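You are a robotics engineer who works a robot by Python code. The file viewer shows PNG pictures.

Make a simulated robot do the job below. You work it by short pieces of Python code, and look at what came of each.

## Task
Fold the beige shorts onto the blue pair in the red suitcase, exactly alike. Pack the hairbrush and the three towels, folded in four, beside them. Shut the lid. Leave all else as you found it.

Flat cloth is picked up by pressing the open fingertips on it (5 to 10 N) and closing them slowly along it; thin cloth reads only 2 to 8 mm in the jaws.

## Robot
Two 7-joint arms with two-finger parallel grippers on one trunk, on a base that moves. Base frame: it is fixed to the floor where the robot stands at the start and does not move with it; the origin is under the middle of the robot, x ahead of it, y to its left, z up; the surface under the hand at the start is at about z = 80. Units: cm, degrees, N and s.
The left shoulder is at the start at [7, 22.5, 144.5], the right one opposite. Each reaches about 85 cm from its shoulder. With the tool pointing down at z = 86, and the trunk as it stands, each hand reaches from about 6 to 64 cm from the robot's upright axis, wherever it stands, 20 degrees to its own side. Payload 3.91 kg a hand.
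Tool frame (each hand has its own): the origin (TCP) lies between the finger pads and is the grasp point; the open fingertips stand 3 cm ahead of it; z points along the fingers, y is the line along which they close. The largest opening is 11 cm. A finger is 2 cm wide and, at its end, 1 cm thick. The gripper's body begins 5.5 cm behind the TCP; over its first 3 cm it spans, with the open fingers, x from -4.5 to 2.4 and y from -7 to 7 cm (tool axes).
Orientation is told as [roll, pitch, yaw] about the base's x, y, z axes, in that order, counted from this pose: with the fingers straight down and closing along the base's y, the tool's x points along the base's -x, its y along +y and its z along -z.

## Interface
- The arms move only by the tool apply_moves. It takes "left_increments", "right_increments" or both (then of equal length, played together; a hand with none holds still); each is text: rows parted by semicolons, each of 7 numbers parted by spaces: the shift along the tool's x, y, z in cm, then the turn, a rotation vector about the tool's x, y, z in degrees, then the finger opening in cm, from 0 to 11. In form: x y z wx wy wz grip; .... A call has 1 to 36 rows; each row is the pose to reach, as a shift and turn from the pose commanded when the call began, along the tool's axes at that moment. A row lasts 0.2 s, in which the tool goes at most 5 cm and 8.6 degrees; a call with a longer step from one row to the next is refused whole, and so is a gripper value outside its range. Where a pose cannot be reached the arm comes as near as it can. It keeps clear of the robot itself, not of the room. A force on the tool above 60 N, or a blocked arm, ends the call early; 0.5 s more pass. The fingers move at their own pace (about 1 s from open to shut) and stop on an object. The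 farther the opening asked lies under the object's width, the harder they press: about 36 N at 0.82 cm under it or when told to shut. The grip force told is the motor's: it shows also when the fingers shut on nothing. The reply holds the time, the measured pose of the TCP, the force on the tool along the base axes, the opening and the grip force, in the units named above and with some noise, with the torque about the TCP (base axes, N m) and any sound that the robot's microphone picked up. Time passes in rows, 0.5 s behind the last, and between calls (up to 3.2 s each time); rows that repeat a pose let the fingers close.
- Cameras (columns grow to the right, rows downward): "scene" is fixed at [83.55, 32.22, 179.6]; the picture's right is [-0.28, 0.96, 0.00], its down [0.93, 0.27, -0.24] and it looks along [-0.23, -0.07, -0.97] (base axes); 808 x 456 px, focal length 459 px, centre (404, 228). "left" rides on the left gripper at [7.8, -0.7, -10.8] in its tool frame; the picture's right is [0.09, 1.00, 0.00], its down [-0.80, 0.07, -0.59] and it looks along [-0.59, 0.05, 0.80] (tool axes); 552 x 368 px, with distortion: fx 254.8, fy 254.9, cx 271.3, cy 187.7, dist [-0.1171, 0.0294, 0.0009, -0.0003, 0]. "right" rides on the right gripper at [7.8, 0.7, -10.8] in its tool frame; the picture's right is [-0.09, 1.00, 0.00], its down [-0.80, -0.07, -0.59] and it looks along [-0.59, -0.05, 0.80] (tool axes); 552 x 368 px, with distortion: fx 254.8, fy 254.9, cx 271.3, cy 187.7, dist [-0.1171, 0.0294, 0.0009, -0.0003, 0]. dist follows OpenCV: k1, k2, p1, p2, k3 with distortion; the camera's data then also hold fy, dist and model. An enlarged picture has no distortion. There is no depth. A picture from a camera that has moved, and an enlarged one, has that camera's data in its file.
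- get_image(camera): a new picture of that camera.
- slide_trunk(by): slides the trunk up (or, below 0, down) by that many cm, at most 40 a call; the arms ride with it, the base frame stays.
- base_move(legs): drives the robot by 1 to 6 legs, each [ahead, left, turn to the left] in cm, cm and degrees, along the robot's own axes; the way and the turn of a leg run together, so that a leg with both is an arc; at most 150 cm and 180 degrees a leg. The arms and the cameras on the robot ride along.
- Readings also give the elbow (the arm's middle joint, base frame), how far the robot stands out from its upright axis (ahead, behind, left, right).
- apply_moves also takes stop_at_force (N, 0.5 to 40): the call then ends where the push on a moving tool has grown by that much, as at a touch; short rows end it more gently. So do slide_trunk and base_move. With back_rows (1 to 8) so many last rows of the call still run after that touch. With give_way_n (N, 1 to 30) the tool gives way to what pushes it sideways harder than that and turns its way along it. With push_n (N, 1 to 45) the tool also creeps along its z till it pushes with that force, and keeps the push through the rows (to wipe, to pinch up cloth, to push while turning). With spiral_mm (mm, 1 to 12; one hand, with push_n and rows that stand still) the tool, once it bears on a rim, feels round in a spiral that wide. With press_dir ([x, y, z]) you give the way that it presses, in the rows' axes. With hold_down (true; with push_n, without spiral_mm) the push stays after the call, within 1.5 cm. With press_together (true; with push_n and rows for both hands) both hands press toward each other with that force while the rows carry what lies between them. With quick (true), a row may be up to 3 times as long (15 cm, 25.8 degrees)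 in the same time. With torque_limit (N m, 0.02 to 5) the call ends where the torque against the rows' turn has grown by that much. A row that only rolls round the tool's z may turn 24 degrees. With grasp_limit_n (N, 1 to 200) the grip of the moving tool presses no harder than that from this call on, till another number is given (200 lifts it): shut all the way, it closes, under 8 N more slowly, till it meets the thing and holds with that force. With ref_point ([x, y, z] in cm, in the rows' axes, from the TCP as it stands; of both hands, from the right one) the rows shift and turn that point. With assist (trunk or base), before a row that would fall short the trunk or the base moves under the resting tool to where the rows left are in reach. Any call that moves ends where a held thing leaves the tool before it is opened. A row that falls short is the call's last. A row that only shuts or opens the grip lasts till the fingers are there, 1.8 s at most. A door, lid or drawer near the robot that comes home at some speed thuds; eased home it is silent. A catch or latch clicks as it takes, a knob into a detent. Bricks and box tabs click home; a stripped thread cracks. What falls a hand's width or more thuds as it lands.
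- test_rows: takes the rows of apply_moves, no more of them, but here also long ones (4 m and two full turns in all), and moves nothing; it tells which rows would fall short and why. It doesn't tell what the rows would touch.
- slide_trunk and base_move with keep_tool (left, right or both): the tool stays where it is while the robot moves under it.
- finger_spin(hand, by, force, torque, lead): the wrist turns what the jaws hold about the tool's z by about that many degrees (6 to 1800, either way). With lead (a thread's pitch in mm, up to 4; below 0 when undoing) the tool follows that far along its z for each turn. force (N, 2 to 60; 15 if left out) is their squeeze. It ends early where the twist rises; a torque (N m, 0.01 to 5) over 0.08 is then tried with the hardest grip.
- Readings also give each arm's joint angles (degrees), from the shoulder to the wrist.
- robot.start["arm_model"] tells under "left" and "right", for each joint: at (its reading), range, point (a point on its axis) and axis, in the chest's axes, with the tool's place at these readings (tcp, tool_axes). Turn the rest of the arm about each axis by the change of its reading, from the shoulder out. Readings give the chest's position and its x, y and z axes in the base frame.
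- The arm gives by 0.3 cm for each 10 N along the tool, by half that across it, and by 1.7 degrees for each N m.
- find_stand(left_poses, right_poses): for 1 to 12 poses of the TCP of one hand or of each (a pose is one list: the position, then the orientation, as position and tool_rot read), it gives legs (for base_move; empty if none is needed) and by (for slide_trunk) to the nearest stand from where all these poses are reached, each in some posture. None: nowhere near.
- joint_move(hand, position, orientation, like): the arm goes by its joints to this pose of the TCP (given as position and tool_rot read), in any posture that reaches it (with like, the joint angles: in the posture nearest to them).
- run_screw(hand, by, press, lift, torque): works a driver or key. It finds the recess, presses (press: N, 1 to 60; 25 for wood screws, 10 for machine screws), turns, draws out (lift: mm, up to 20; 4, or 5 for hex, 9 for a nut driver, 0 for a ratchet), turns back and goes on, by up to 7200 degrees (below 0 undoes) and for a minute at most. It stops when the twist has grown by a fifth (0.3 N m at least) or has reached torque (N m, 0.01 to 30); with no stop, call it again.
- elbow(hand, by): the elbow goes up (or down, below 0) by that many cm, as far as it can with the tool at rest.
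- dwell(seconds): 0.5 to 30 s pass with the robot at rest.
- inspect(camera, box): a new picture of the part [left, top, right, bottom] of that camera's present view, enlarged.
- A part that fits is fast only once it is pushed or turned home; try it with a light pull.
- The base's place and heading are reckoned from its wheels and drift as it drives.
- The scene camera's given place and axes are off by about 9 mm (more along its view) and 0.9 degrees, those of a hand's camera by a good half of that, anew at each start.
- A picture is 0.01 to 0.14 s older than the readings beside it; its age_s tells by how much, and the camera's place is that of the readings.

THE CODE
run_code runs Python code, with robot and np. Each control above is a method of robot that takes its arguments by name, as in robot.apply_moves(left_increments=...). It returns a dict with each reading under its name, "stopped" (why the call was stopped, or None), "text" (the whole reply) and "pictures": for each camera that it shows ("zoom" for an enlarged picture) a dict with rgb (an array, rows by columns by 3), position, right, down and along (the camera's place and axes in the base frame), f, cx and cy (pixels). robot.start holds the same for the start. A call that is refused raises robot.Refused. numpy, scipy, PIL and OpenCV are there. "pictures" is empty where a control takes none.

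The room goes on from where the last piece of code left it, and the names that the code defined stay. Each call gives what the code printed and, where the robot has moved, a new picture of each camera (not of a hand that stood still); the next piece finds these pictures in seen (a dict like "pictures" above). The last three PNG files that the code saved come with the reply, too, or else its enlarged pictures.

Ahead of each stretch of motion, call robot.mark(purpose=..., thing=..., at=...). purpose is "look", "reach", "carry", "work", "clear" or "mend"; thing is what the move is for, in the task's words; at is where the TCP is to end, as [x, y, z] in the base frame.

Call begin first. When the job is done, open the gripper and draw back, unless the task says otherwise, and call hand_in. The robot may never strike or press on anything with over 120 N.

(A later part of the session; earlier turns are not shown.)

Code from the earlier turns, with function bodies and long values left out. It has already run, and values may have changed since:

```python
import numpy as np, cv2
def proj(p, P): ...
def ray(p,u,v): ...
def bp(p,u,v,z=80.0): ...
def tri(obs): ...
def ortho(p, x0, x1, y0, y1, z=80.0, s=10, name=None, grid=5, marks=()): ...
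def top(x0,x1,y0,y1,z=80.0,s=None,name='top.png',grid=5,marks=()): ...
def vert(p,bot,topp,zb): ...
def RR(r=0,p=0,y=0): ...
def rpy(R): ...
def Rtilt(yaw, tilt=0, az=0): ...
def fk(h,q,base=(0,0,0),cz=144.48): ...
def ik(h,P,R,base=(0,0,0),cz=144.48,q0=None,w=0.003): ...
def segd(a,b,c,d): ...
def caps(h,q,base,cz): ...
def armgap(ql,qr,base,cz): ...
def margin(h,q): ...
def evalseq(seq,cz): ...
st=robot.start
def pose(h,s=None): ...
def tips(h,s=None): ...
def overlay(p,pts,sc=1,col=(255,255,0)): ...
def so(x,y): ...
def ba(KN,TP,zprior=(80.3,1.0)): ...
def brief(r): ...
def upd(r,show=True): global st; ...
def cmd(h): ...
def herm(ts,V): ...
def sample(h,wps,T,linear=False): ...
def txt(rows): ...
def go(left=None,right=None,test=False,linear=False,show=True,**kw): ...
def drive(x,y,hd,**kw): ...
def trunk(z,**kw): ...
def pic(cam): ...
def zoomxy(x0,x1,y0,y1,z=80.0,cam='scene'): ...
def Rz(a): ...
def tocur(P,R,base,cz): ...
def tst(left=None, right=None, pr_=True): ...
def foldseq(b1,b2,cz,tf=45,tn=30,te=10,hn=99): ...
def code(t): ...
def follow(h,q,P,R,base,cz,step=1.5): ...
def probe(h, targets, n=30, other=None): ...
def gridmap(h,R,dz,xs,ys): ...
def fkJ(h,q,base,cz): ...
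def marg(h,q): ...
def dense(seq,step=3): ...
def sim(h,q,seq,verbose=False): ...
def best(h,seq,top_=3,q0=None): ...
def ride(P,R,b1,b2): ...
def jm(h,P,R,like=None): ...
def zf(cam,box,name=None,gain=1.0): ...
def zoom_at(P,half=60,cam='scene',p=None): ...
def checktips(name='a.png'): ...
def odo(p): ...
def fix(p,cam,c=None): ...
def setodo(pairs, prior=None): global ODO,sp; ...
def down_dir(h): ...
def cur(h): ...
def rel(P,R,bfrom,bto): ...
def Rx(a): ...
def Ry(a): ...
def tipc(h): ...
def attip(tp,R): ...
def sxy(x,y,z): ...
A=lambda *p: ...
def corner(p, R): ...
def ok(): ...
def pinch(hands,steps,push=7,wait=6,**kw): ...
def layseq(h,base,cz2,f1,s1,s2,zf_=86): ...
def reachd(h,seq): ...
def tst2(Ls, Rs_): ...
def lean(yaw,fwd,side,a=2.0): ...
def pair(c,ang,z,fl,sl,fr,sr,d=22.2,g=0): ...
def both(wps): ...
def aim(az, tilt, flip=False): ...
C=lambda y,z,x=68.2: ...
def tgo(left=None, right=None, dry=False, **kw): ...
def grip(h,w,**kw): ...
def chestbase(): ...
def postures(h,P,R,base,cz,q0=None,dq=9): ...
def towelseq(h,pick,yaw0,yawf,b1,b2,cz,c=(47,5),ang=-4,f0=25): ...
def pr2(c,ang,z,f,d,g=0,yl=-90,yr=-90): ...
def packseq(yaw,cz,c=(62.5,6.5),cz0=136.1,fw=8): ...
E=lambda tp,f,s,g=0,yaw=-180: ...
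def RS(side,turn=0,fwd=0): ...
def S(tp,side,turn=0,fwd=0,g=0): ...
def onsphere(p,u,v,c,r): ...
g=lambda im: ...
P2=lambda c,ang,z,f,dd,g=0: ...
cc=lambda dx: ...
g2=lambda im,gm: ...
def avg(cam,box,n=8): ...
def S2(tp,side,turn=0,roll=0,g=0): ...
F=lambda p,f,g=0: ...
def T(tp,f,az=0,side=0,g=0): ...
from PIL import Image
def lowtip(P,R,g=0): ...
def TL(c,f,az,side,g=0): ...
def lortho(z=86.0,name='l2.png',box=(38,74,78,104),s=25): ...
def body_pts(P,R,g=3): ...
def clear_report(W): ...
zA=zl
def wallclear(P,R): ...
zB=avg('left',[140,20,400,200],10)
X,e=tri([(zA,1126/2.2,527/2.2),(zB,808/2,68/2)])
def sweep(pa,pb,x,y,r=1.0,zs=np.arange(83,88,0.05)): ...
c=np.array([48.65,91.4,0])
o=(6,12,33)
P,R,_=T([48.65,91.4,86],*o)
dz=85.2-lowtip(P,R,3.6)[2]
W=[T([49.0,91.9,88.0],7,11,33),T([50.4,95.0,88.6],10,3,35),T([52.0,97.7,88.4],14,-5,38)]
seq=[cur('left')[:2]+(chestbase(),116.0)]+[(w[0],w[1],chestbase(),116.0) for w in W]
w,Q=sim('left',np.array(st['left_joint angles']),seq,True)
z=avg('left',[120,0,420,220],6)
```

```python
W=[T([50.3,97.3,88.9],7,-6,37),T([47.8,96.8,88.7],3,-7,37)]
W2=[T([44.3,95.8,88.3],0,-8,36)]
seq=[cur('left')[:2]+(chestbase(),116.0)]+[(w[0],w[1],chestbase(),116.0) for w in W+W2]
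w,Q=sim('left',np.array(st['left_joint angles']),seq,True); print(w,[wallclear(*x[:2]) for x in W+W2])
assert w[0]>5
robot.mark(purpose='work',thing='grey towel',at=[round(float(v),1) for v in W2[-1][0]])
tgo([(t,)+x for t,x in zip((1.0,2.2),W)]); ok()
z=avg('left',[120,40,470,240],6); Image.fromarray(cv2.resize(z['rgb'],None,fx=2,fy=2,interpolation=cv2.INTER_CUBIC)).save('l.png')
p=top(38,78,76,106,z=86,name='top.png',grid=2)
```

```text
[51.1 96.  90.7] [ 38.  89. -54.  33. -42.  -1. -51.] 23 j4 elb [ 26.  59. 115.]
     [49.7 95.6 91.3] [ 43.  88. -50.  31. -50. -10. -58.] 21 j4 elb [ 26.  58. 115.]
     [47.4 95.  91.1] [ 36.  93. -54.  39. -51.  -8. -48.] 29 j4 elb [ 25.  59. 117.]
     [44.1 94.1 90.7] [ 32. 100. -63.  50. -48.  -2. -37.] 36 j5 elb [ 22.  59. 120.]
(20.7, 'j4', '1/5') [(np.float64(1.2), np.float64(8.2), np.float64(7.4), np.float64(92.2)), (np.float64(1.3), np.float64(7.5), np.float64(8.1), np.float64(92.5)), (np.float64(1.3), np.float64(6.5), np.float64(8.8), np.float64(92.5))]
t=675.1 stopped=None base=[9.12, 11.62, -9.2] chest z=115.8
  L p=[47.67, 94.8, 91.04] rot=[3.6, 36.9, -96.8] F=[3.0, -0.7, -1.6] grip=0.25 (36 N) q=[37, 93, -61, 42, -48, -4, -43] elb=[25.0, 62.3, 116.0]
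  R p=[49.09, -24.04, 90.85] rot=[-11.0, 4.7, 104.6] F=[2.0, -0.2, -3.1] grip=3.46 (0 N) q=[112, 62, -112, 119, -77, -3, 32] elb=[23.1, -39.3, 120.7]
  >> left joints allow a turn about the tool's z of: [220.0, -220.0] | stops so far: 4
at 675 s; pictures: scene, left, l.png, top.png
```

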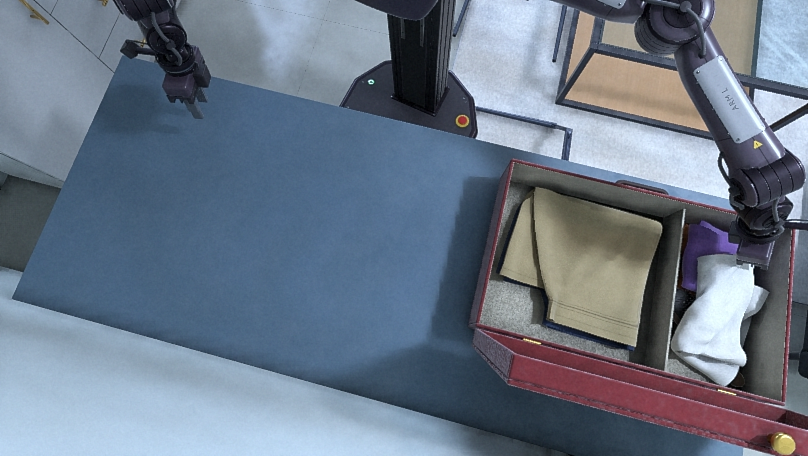

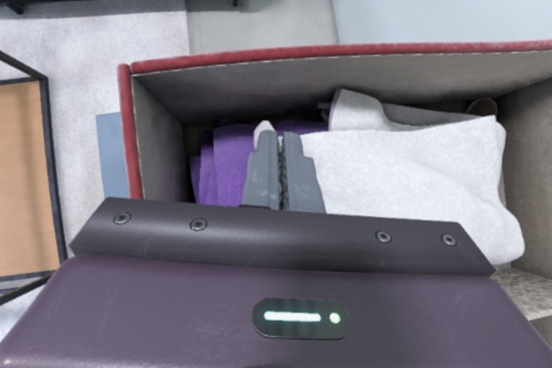

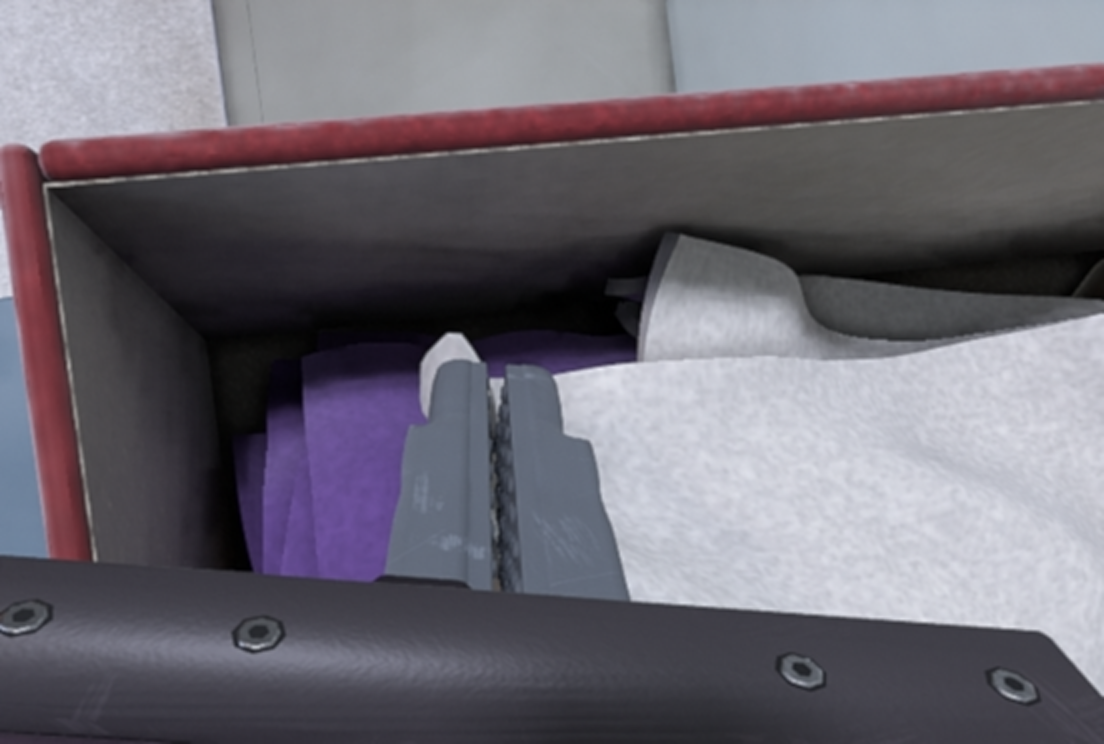

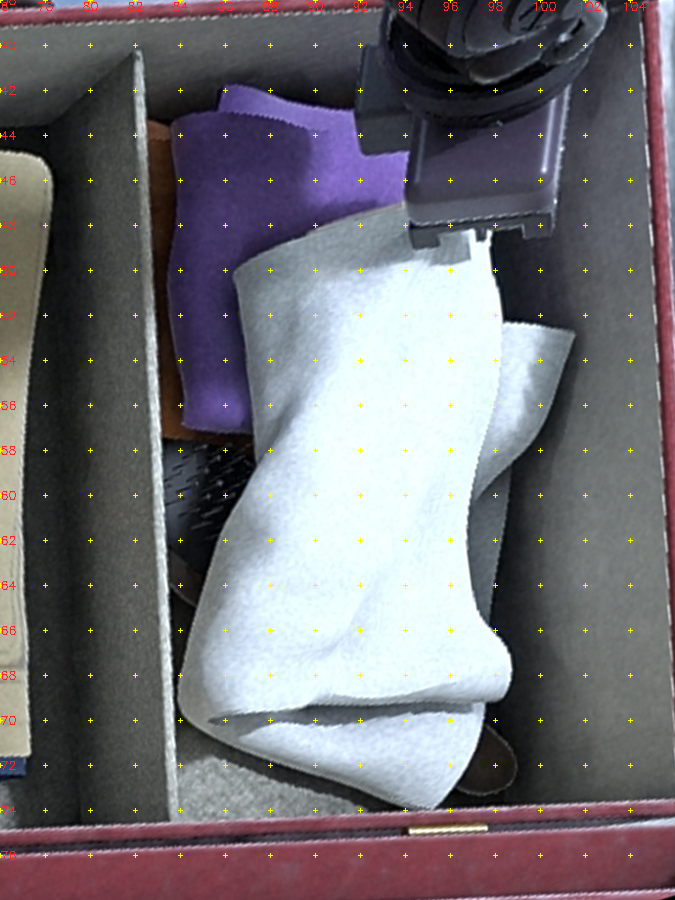

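```python
W=[(1.2,)+T([50.3,97.4,88.0],9,-6,37),(1.4,)+T([50.3,97.4,87.9],9,-6,37,1.8),(2.2,)+T([50.3,97.4,87.9],9,-6,37,1.8),(3.0,)+T([50.6,96.2,90.3],9,-5,36,2.5),(4.2,)+T([52.0,92.8,90.0],12,-2,33,6.5)]
W2=[T([52.0,92.8,86],12,-2,33),T([55.0,92.5,86.6],12,-2,33)]
seq=[cur('left')[:2]+(chestbase(),116.0)]+[(w[1],w[2],chestbase(),116.0) for w in W]+[(w[0],w[1],chestbase(),116.0) for w in W2]
w,Q=sim('left',np.array(st['left_joint angles']),seq,True); print(w,[wallclear(*x[1:3]) for x in W],[wallclear(*x[:2]) for x in W2])
assert w[0]>5
robot.mark(purpose='work',thing='grey towel',at=[round(float(v),1) for v in W[-1][1]])
tgo(W); ok()
zC=avg('left',[120,20,470,240],6); Image.fromarray(cv2.resize(zC['rgb'],None,fx=2,fy=2,interpolation=cv2.INTER_CUBIC)).save('l.png')
p=top(38,78,76,106,z=86,name='top.png',grid=2)
l=lortho(86.5)
```

```text
[47.4 95.  91.1] [ 40.  92. -57.  39. -51.  -8. -49.] 29 j4 elb [ 25.  59. 116.]
     [49.6 95.7 90.4] [ 41.  89. -55.  33. -47.  -4. -53.] 23 j4 elb [ 26.  59. 115.]
     [49.6 95.7 90.3] [ 41.  89. -55.  33. -47.  -4. -53.] 23 j4 elb [ 26.  59. 115.]
     [49.6 95.7 90.3] [ 41.  89. -55.  33. -47.  -4. -53.] 23 j4 elb [ 26.  59. 115.]
     [50.  94.5 92.7] [ 43.  92. -53.  37. -52.  -8. -52.] 27 j4 elb [ 25.  59. 116.]
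     [51.3 91.2 92.5] [ 42.  95. -56.  48. -53.  -6. -40.] 31 j5 elb [ 23.  59. 118.]
     [51.3 91.2 88.5] [ 39.  93. -61.  47. -47.  -3. -36.] 37 j4 elb [ 24.  59. 117.]
     [54.3 90.9 89.1] [ 46.  86. -54.  38. -52. -11. -47.] 28 j4 elb [ 27.  58. 114.]
(22.7, 'j4', '3/11') [(np.float64(0.4), np.float64(7.7), np.float64(6.4), np.float64(91.1)), (np.float64(0.4), np.float64(7.6), np.float64(6.3), np.float64(91.0)), (np.float64(0.4), np.float64(7.6), np.float64(6.3), np.float64(91.0)), (np.float64(2.5), np.float64(8.9), np.float64(8.9), np.float64(93.6)), (np.float64(3.1), np.float64(6.7), np.float64(11.0), np.float64(93.3))] [(np.float64(1.7), np.float64(3.9), np.float64(9.5), np.float64(89.3)), (np.float64(4.7), np.float64(4.0), np.float64(9.9), np.float64(89.9))]
t=679.7 stopped=None base=[9.12, 11.62, -9.2] chest z=115.8
  L p=[51.58, 90.98, 92.46] rot=[12.3, 32.8, -91.9] F=[0.5, -0.8, -1.5] grip=6.55 (0 N) q=[40, 96, -59, 50, -50, -3, -36] elb=[24.1, 62.4, 117.2]
  R p=[49.1, -24.04, 90.85] rot=[-11.0, 4.7, 104.6] F=[1.9, -0.2, -3.1] grip=3.46 (0 N) q=[112, 62, -112, 119, -77, -3, 32] elb=[23.1, -39.3, 120.7]
  >> left joints allow a turn about the tool's z of: [230.0, -210.0] | stops so far: 4
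at 680 s; pictures: scene, left, l.png, top.png, l2.png
```

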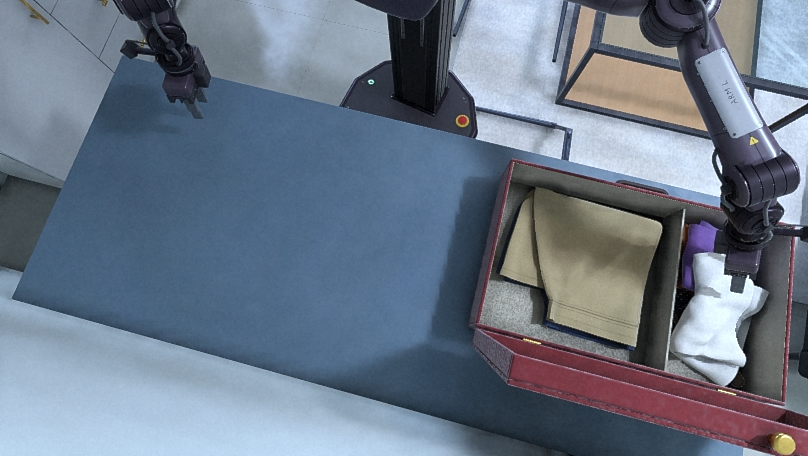

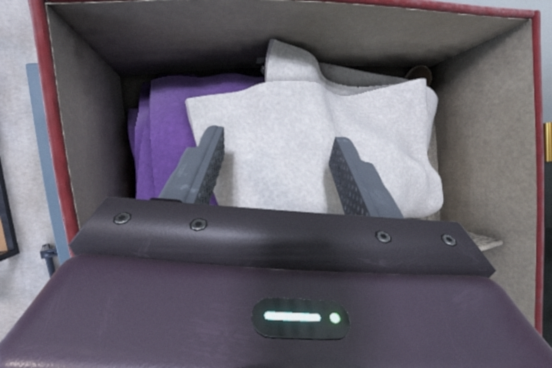

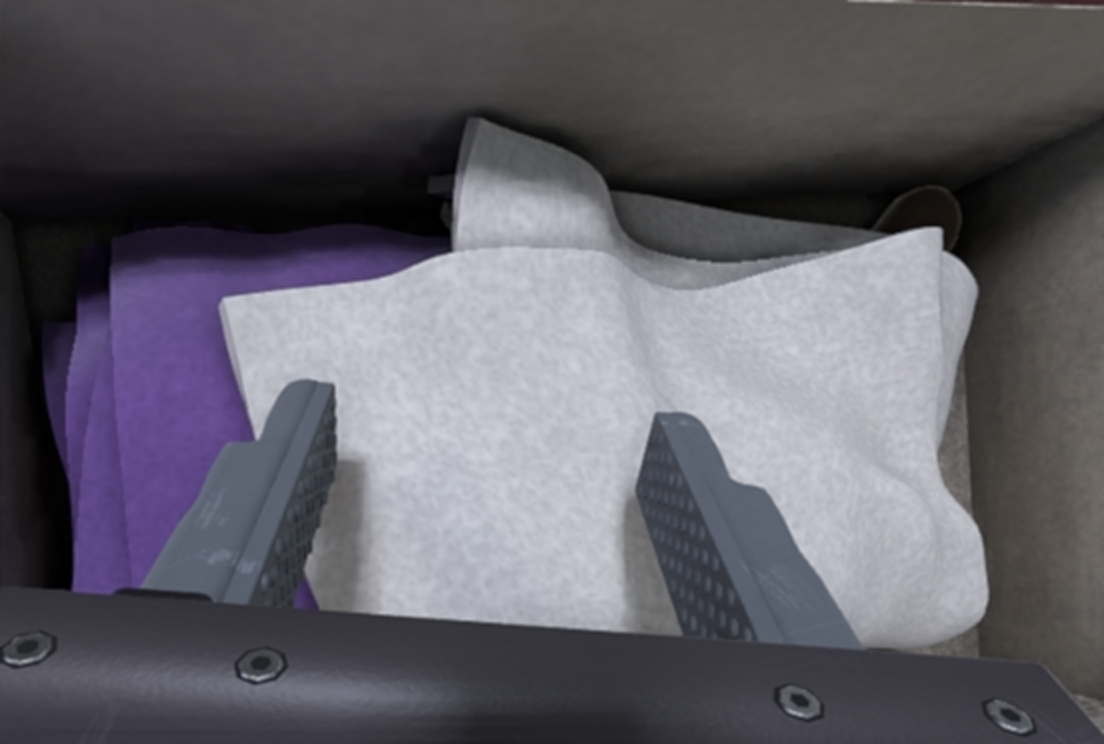

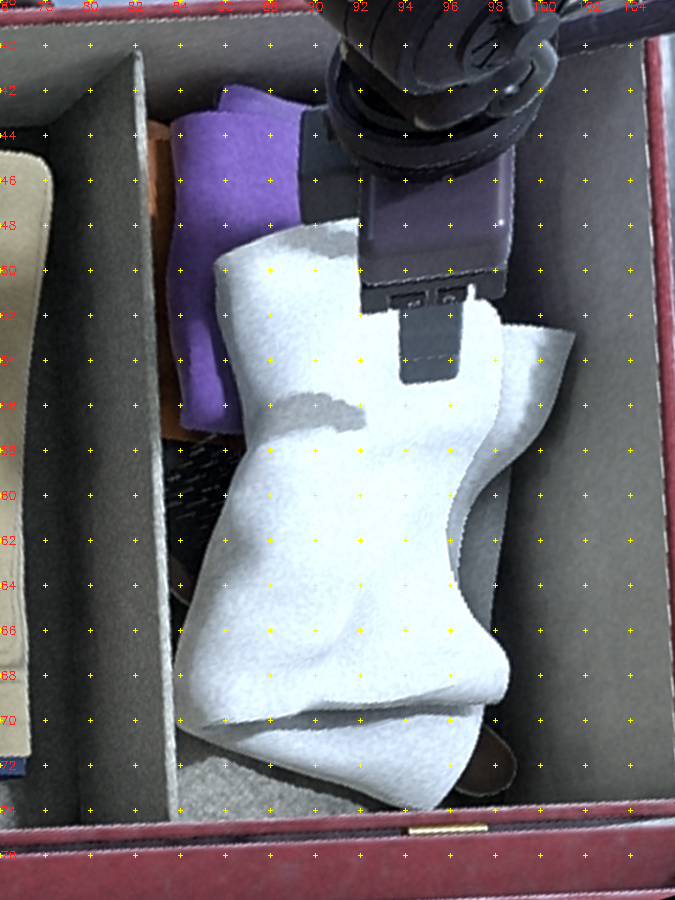

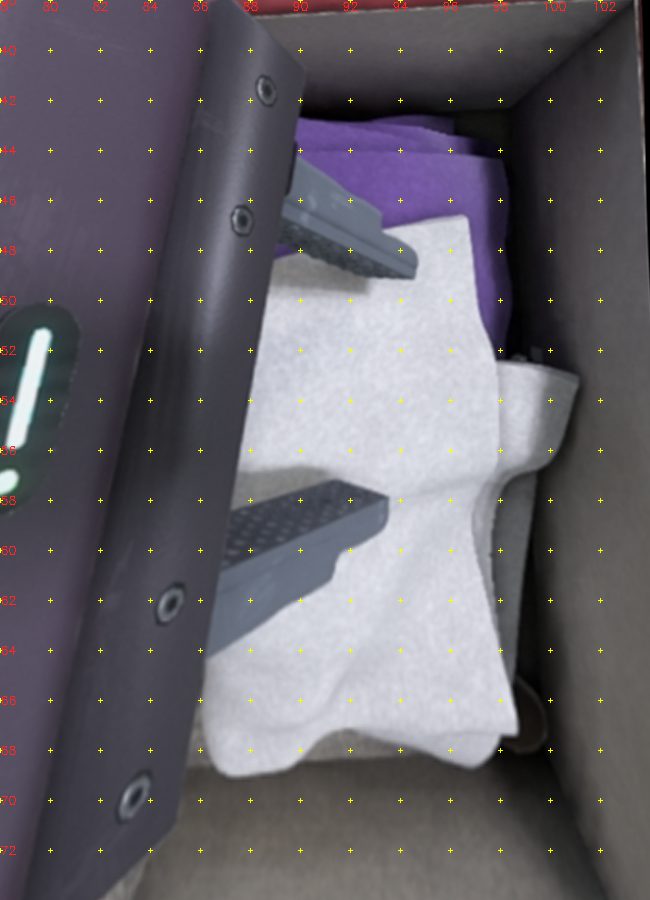

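```python
W=[TL([53.2,93.6,88.3],14,-2,32),TL([53.2,93.6,85.8],14,-2,32),TL([53.6,88.6,85.8],14,-2,27),TL([53.4,88.6,88.6],13,0,27)]
seq=[cur('left')[:2]+(chestbase(),116.0)]+[(w[0],w[1],chestbase(),116.0) for w in W]
w,Q=sim('left',np.array(st['left_joint angles']),seq,True); print(w,[wallclear(*x[:2]) for x in W])
assert w[0]>5 and min(min(wallclear(*x[:2])[:3]) for x in W)>1
robot.mark(purpose='work',thing='grey towel',at=[round(float(v),1) for v in W[2][0]])
tgo([(t,)+x for t,x in zip((1.4,2.4,4.6),W[:3])]); ok()
zC=avg('left',[120,0,470,220],6); Image.fromarray(cv2.resize(zC['rgb'],None,fx=2,fy=2,interpolation=cv2.INTER_CUBIC)).save('l.png')
p=top(38,78,76,106,z=86,name='top.png',grid=2)
l=lortho(86.5)
```

```text
[51.3 91.2 92.5] [ 41.  95. -55.  48. -52.  -6. -40.] 32 j5 elb [ 24.  59. 118.]
     [53.4 92.8 91.5] [ 47.  85. -46.  30. -54. -11. -58.] 20 j4 elb [ 27.  58. 114.]
     [53.4 92.8 89. ] [ 44.  84. -47.  29. -51.  -8. -56.] 19 j4 elb [ 28.  58. 114.]
     [53.8 88.1 89.1] [ 34.  92. -48.  47. -53.  -3. -38.] 31 j5 elb [ 25.  59. 116.]
     [53.7 88.1 91.9] [ 38.  91. -43.  45. -60.  -9. -41.] 24 j5 elb [ 25.  59. 116.]
(18.9, 'j4', '2/6') [(np.float64(4.3), np.float64(7.1), np.float64(8.9), np.float64(92.2)), (np.float64(3.6), np.float64(5.5), np.float64(7.8), np.float64(89.7)), (np.float64(4.2), np.float64(2.6), np.float64(12.1), np.float64(90.3)), (np.float64(5.1), np.float64(5.3), np.float64(13.2), np.float64(93.2))]
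t=684.8 stopped=None base=[9.12, 11.62, -9.2] chest z=115.8
  L p=[53.98, 87.85, 89.03] rot=[13.9, 26.9, -92.3] F=[1.2, 1.1, -1.8] grip=0.00 (20 N) q=[38, 92, -56, 49, -51, 0, -34] elb=[25.5, 62.2, 115.6]
  R p=[49.1, -24.03, 90.85] rot=[-11.0, 4.7, 104.6] F=[1.7, 0.0, -3.1] grip=3.46 (0 N) q=[112, 62, -112, 119, -77, -3, 32] elb=[23.1, -39.3, 120.7]
  >> left joints allow a turn about the tool's z of: [230.0, -200.0] | stops so far: 4
at 685 s; pictures: scene, left, l.png, top.png, l2.png
```

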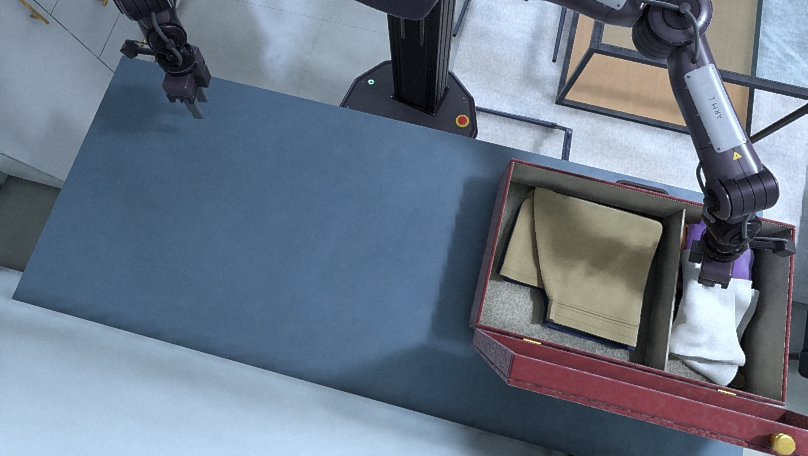

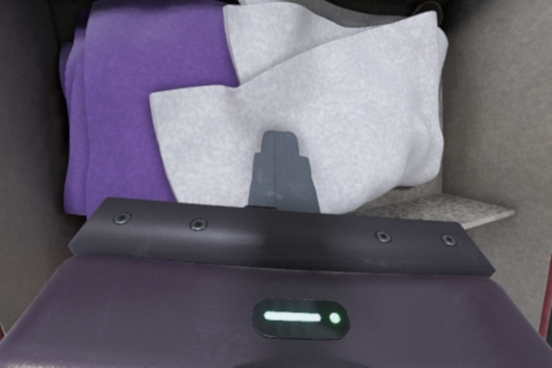

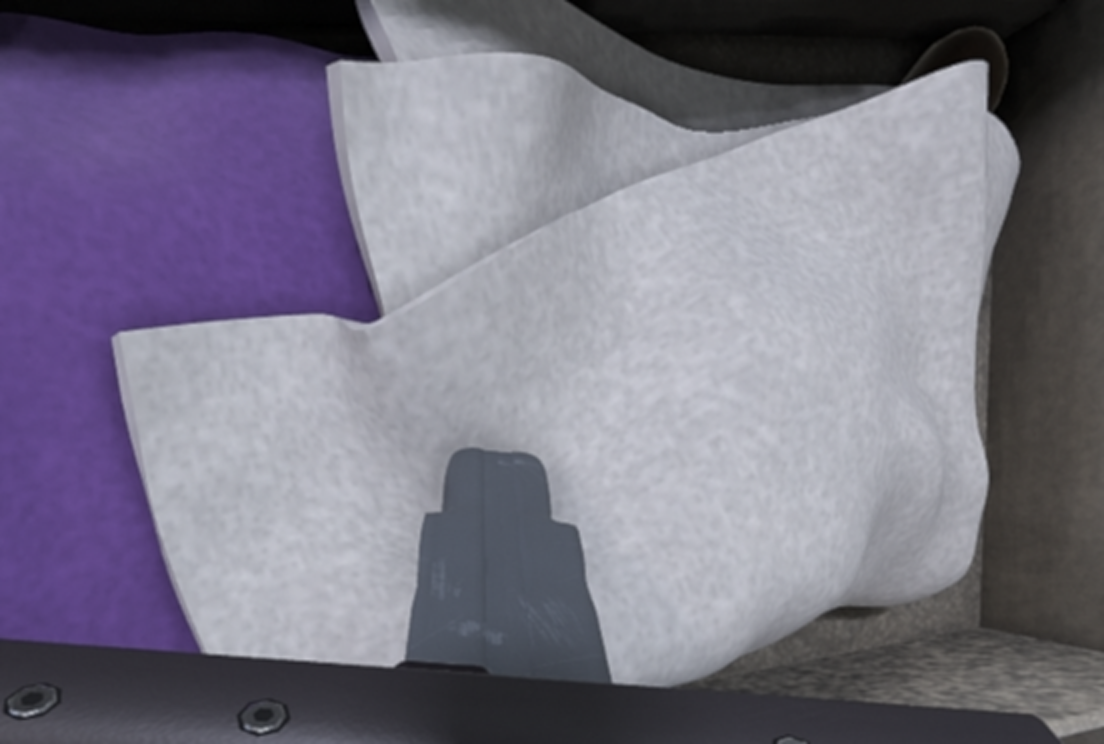

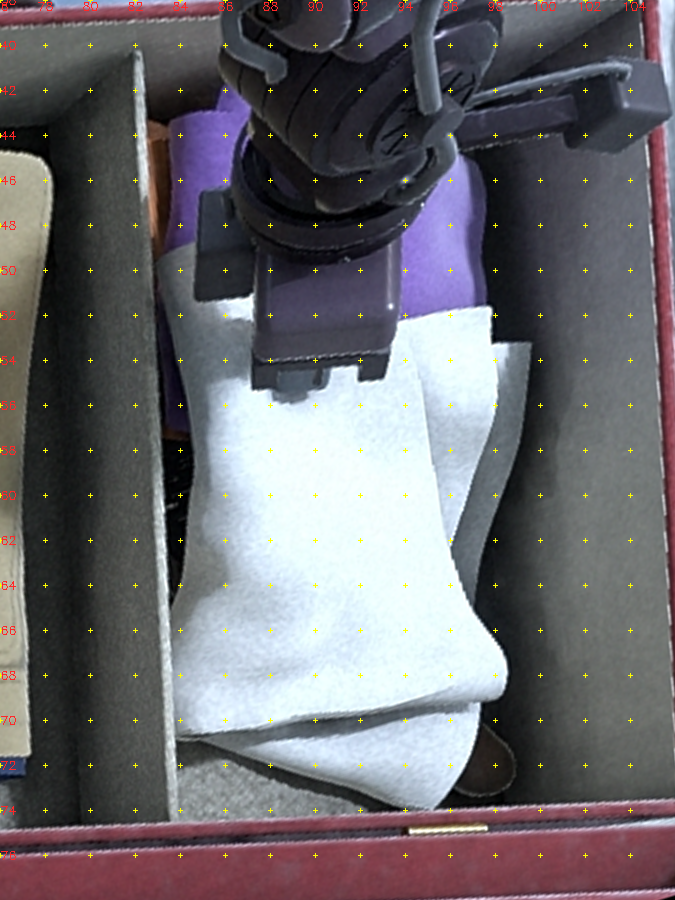

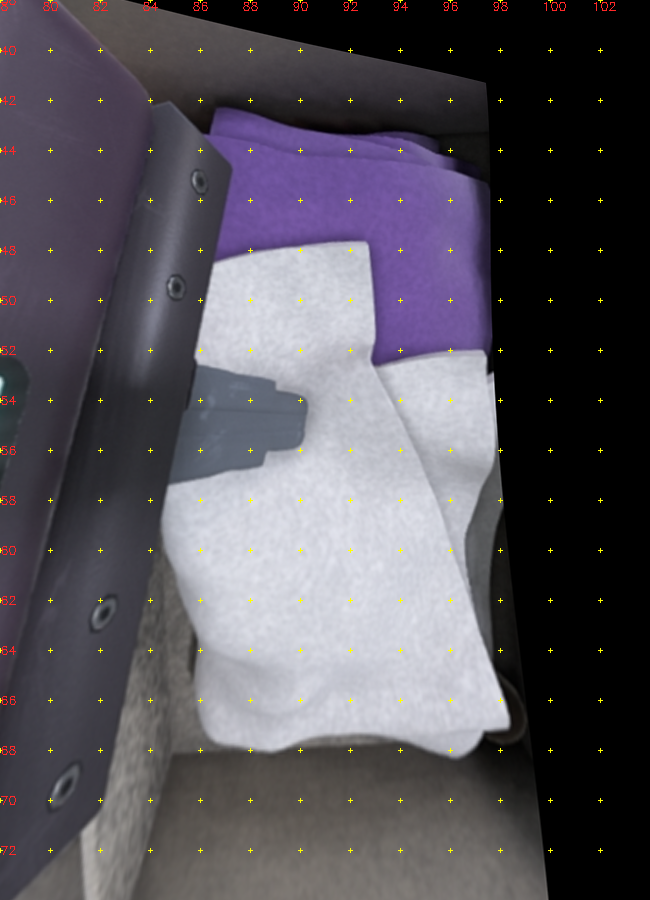

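```python
zA=zC
robot.mark(purpose='reach',thing='grey towel',at=[49,89.6,88.5])
W=[(0.9,)+TL([53.2,88.7,88.3],13,0,28),(2.4,)+T([48.9,91.3,88.8],5,10,32.5,3.6)]
tgo(W); ok()
zB=avg('left',[140,20,440,220],6); Image.fromarray(cv2.resize(zB['rgb'],None,fx=2,fy=2,interpolation=cv2.INTER_CUBIC)).save('l.png')
ortho(zB,42,60,84,103,86.5,45,'l2.png',1,())
```

```text
t=687.7 stopped=None base=[9.12, 11.62, -9.2] chest z=115.8
  L p=[49.12, 89.43, 91.26] rot=[5.3, 32.4, -80.3] F=[1.3, -0.9, -1.6] grip=3.60 (0 N) q=[38, 90, -49, 46, -65, -18, -28] elb=[26.0, 62.1, 115.3]
  R p=[49.1, -24.05, 90.85] rot=[-11.0, 4.7, 104.6] F=[1.9, -0.2, -3.2] grip=3.46 (0 N) q=[112, 62, -112, 119, -77, -3, 32] elb=[23.1, -39.3, 120.7]
  >> left joints allow a turn about the tool's z of: [240.0, -190.0] | stops so far: 4
at 688 s; pictures: scene, left, l.png, l2.png
```

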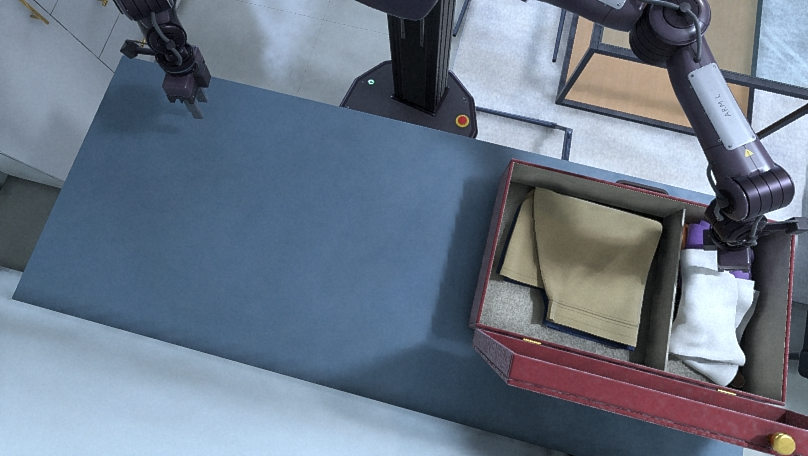

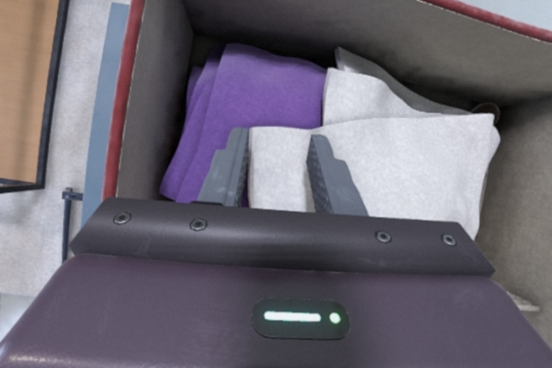

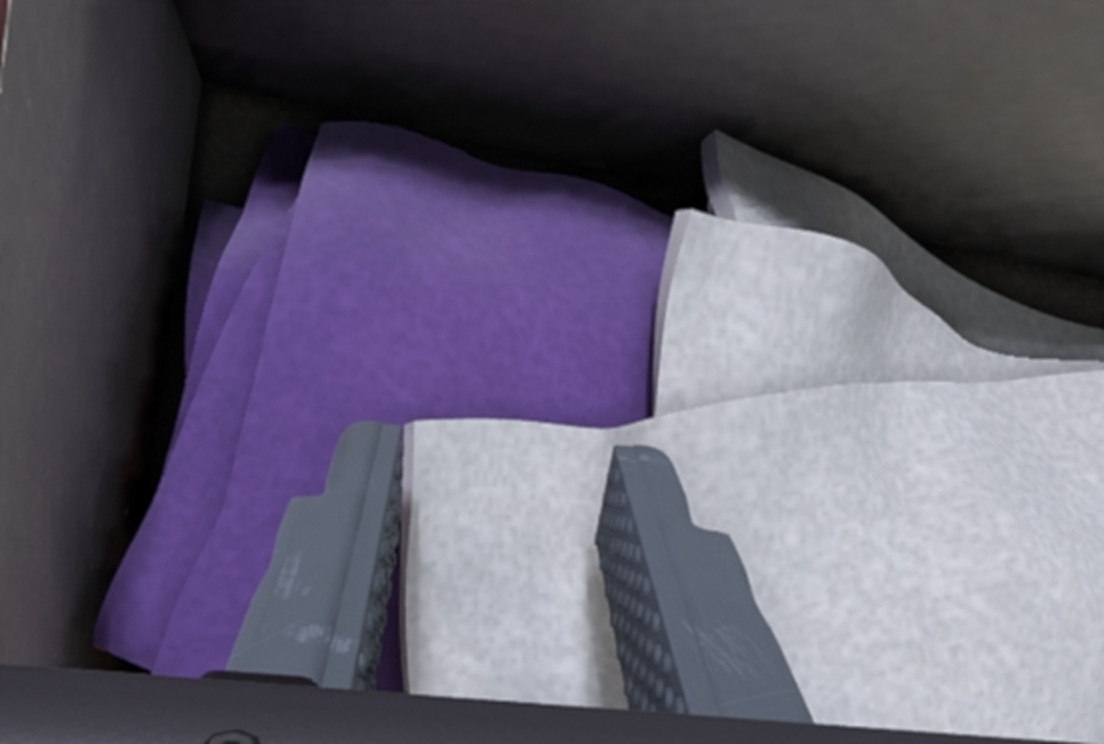

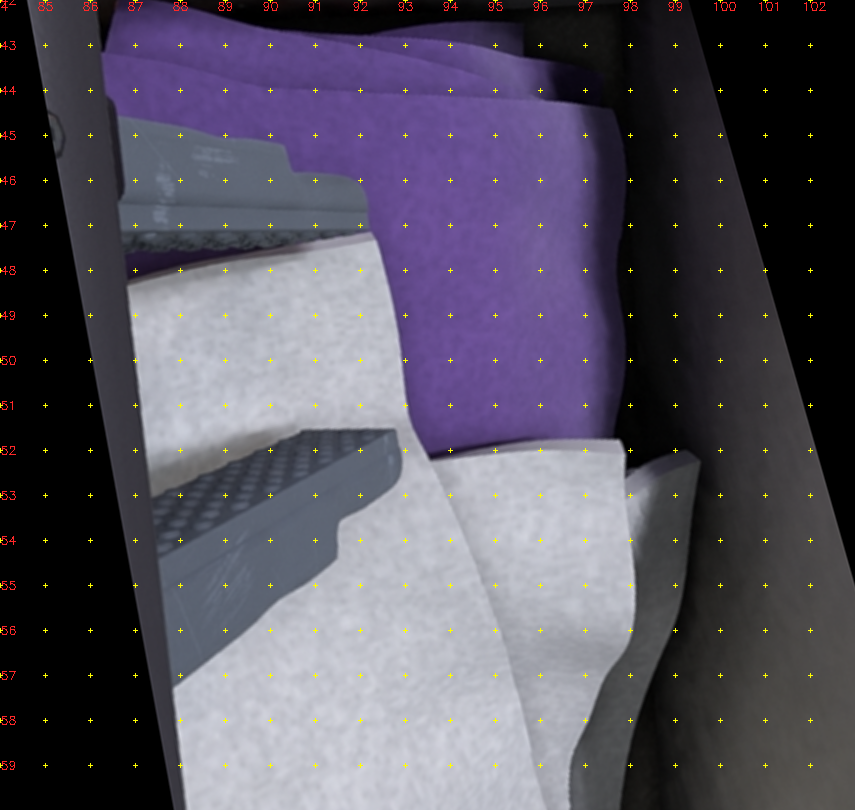

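```python
c=np.array([48.75,90.9,85.95]); o=(6,12,33)
W=[(1.2,)+T(c,*o,3.7),(1.4,)+T(c,*o,3.7),(2.2,)+T(c+[0.25,0,0],*o,2.1),(3.2,)+T(c+[0.7,0.1,0.35],*o,0.0),(3.8,)+T(c+[0.7,0.1,0.35],*o,0.0)]
assert min(min(wallclear(w[1],w[2])[:3]) for w in W)>0.7
tgo(W); ok()
z=avg('left',[140,20,400,220],6); Image.fromarray(cv2.resize(z['rgb'],None,fx=2,fy=2,interpolation=cv2.INTER_CUBIC)).save('l.png')
```

```text
t=692.8 stopped=None base=[9.12, 11.62, -9.2] chest z=115.8
  L p=[49.63, 89.11, 88.77] rot=[5.8, 32.9, -78.4] F=[0.6, -1.2, -3.3] grip=0.40 (36 N) q=[37, 88, -50, 45, -62, -19, -25] elb=[26.7, 61.9, 114.2]
  R p=[49.1, -24.05, 90.85] rot=[-11.0, 4.7, 104.6] F=[1.9, -0.1, -3.1] grip=3.46 (0 N) q=[112, 62, -112, 119, -77, -3, 32] elb=[23.1, -39.3, 120.7]
  >> left joints allow a turn about the tool's z of: [240.0, -190.0] | stops so far: 4
at 693 s; pictures: scene, left, l.png
```

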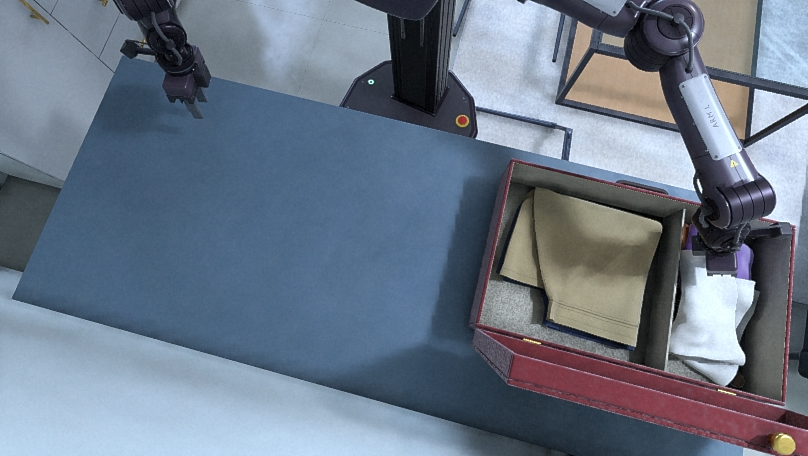

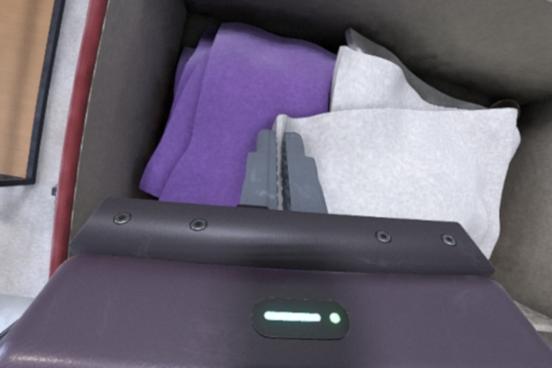

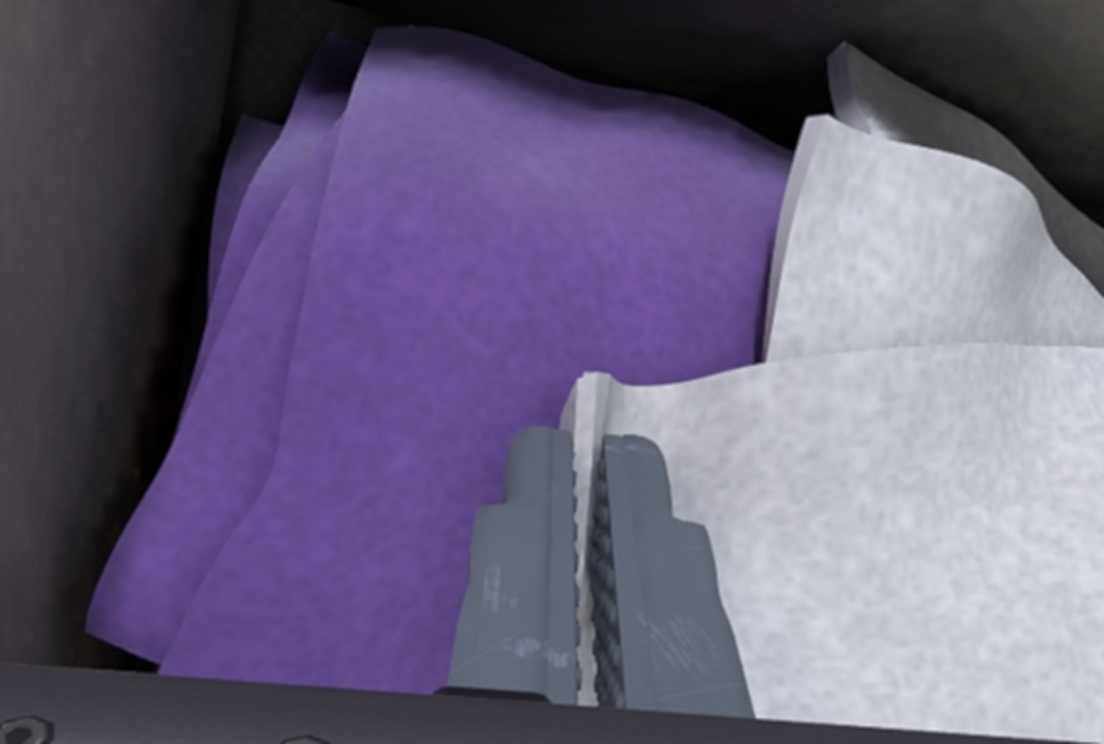

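```python
W=[T([49.9,91.2,88.5],7,11,33),T([51.5,92.8,92.0],10,5,34),T([53.0,96.3,91.3],14,-4,37)]
seq=[cur('left')[:2]+(chestbase(),116.0)]+[(w[0],w[1],chestbase(),116.0) for w in W]
w,Q=sim('left',np.array(st['left_joint angles']),seq,True); print(w,[wallclear(*x[:2]) for x in W])
assert w[0]>10
robot.mark(purpose='work',thing='grey towel',at=[52.5,95.5,90.7])
tgo([(t,)+x for t,x in zip((0.8,2.0,3.4),W)]); ok()
z=avg('left',[120,40,500,260],6); Image.fromarray(cv2.resize(z['rgb'],None,fx=2,fy=2,interpolation=cv2.INTER_CUBIC)).save('l.png')
p=top(38,78,76,106,z=86,name='top.png',grid=2)
```

```text
[49.5 89.3 88.8] [ 40.  88. -48.  43. -63. -22. -29.] 21 j5 elb [ 26.  58. 115.]
     [49.9 89.5 91. ] [ 42.  89. -47.  44. -64. -23. -31.] 20 j5 elb [ 26.  59. 116.]
     [51.1 91.1 94.4] [ 43.  92. -45.  44. -61. -19. -41.] 23 j5 elb [ 25.  59. 117.]
     [52.2 94.6 93.6] [ 40.  91. -49.  37. -49.  -6. -53.] 27 j4 elb [ 25.  59. 116.]
(19.7, 'j5', '1/6') [(np.float64(2.9), np.float64(4.5), np.float64(13.0), np.float64(92.4)), (np.float64(5.1), np.float64(8.0), np.float64(13.4), np.float64(95.4)), (np.float64(3.8), np.float64(9.6), np.float64(8.9), np.float64(93.8))]
t=697.2 stopped=None base=[9.12, 11.62, -9.2] chest z=115.8
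  L p=[52.37, 94.36, 93.52] rot=[14.3, 36.7, -93.6] F=[0.0, -1.8, -3.3] grip=0.36 (36 N) q=[35, 92, -51, 40, -46, -2, -46] elb=[25.5, 62.2, 115.8]
  R p=[49.11, -24.04, 90.85] rot=[-11.0, 4.7, 104.6] F=[1.9, -0.2, -3.1] grip=3.46 (0 N) q=[112, 62, -112, 119, -77, -3, 32] elb=[23.1, -39.3, 120.7]
  >> left joints allow a turn about the tool's z of: [230.0, -220.0] | stops so far: 4
at 697 s; pictures: scene, left, l.png, top.png
```

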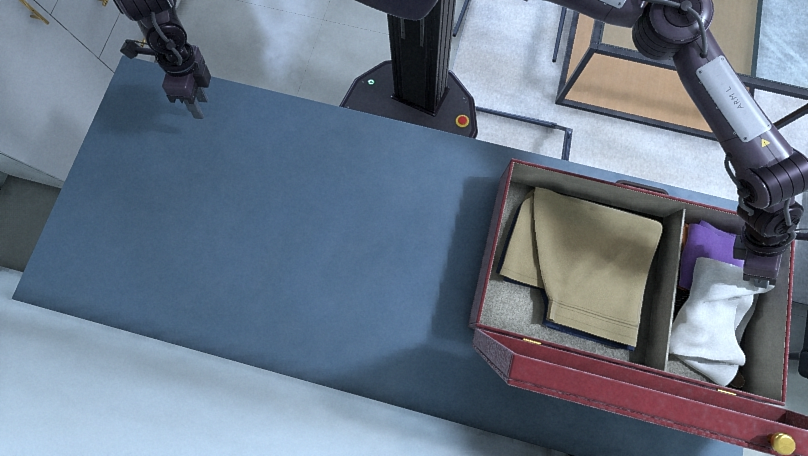

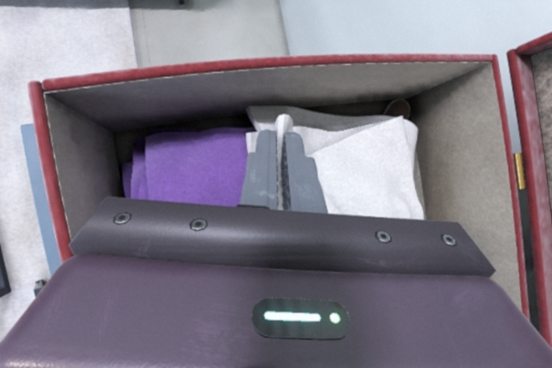

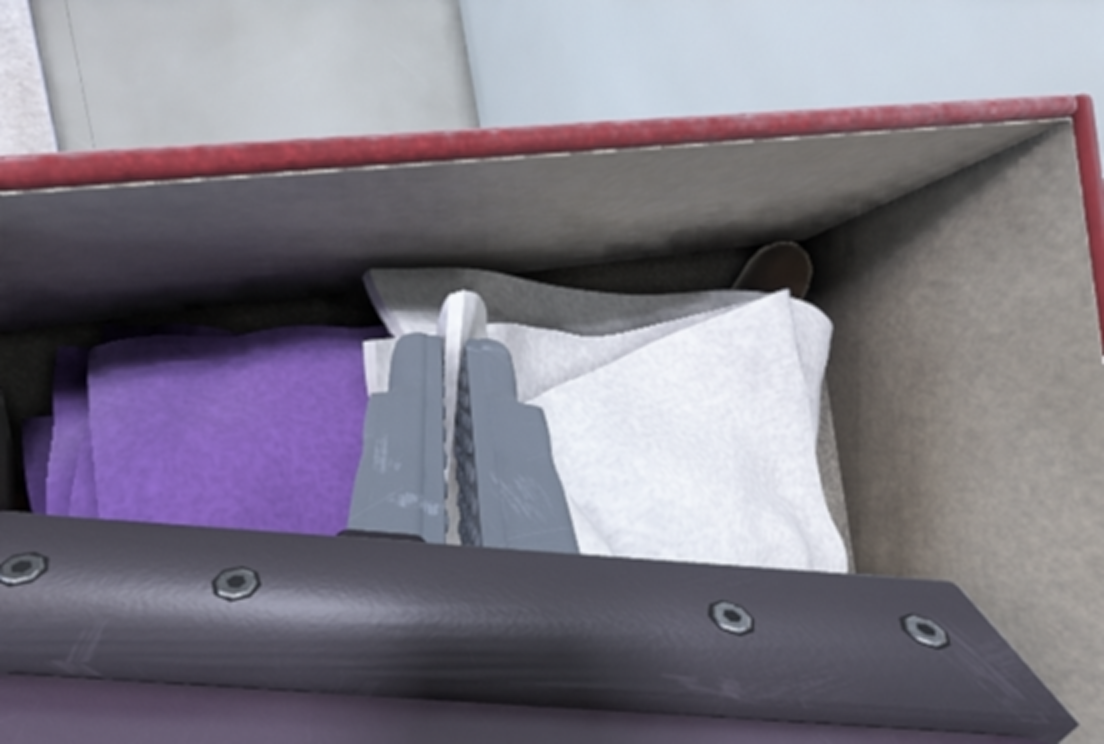

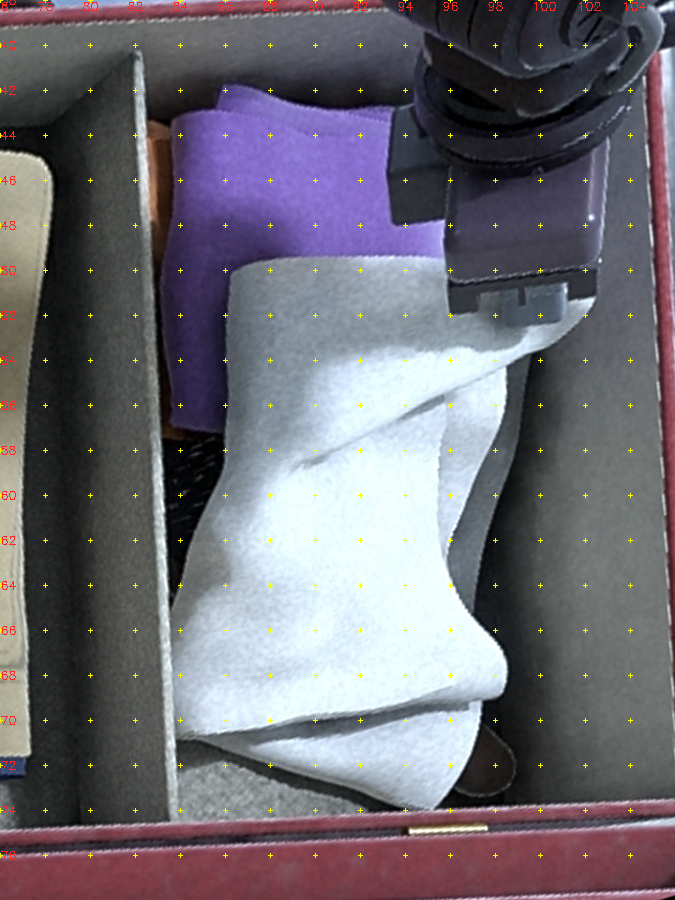

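```python
W=[(1.2,)+T([50.8,97.2,89.6],8,-5,37),(2.2,)+T([51.3,97.6,87.9],9,-5,37.5),(2.4,)+T([51.3,97.6,87.9],9,-5,37.5,1.8),(3.2,)+T([51.3,97.6,87.9],9,-5,37.5,1.8),(4.2,)+T([51.5,96.0,91.0],9,-5,36,2.0),(5.4,)+T([53.5,92.5,91.5],12,-2,33,1.0)]
print([wallclear(w[1],w[2]) for w in W])
assert min(min(wallclear(w[1],w[2])[:3]) for w in W)>0.7
tgo(W); ok()
zC=avg('left',[120,20,470,240],6); Image.fromarray(cv2.resize(zC['rgb'],None,fx=2,fy=2,interpolation=cv2.INTER_CUBIC)).save('l.png')
p=top(38,78,76,106,z=86,name='top.png',grid=2)
l=lortho(86.5)
```

```text
[(np.float64(2.0), np.float64(8.7), np.float64(7.9), np.float64(92.8)), (np.float64(1.4), np.float64(7.8), np.float64(6.3), np.float64(91.0)), (np.float64(1.4), np.float64(7.8), np.float64(6.3), np.float64(91.0)), (np.float64(1.4), np.float64(7.8), np.float64(6.3), np.float64(91.0)), (np.float64(3.5), np.float64(9.3), np.float64(9.5), np.float64(94.3)), (np.float64(5.2), np.float64(7.8), np.float64(12.1), np.float64(94.8))]
t=704.3 stopped=None base=[9.12, 11.62, -9.2] chest z=115.9
  L p=[53.16, 90.7, 93.89] rot=[11.9, 32.9, -92.5] F=[0.1, -1.2, -2.0] grip=0.94 (0 N) q=[43, 93, -54, 46, -55, -8, -42] elb=[25.2, 62.2, 116.3]
  R p=[49.09, -24.04, 90.85] rot=[-11.0, 4.7, 104.6] F=[1.4, 0.0, -2.6] grip=3.46 (0 N) q=[112, 62, -112, 119, -77, -4, 32] elb=[23.1, -39.3, 120.7]
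  >> left joints allow a turn about the tool's z of: [230.0, -210.0] | stops so far: 4
at 704 s; pictures: scene, left, l.png, top.png, l2.png
```

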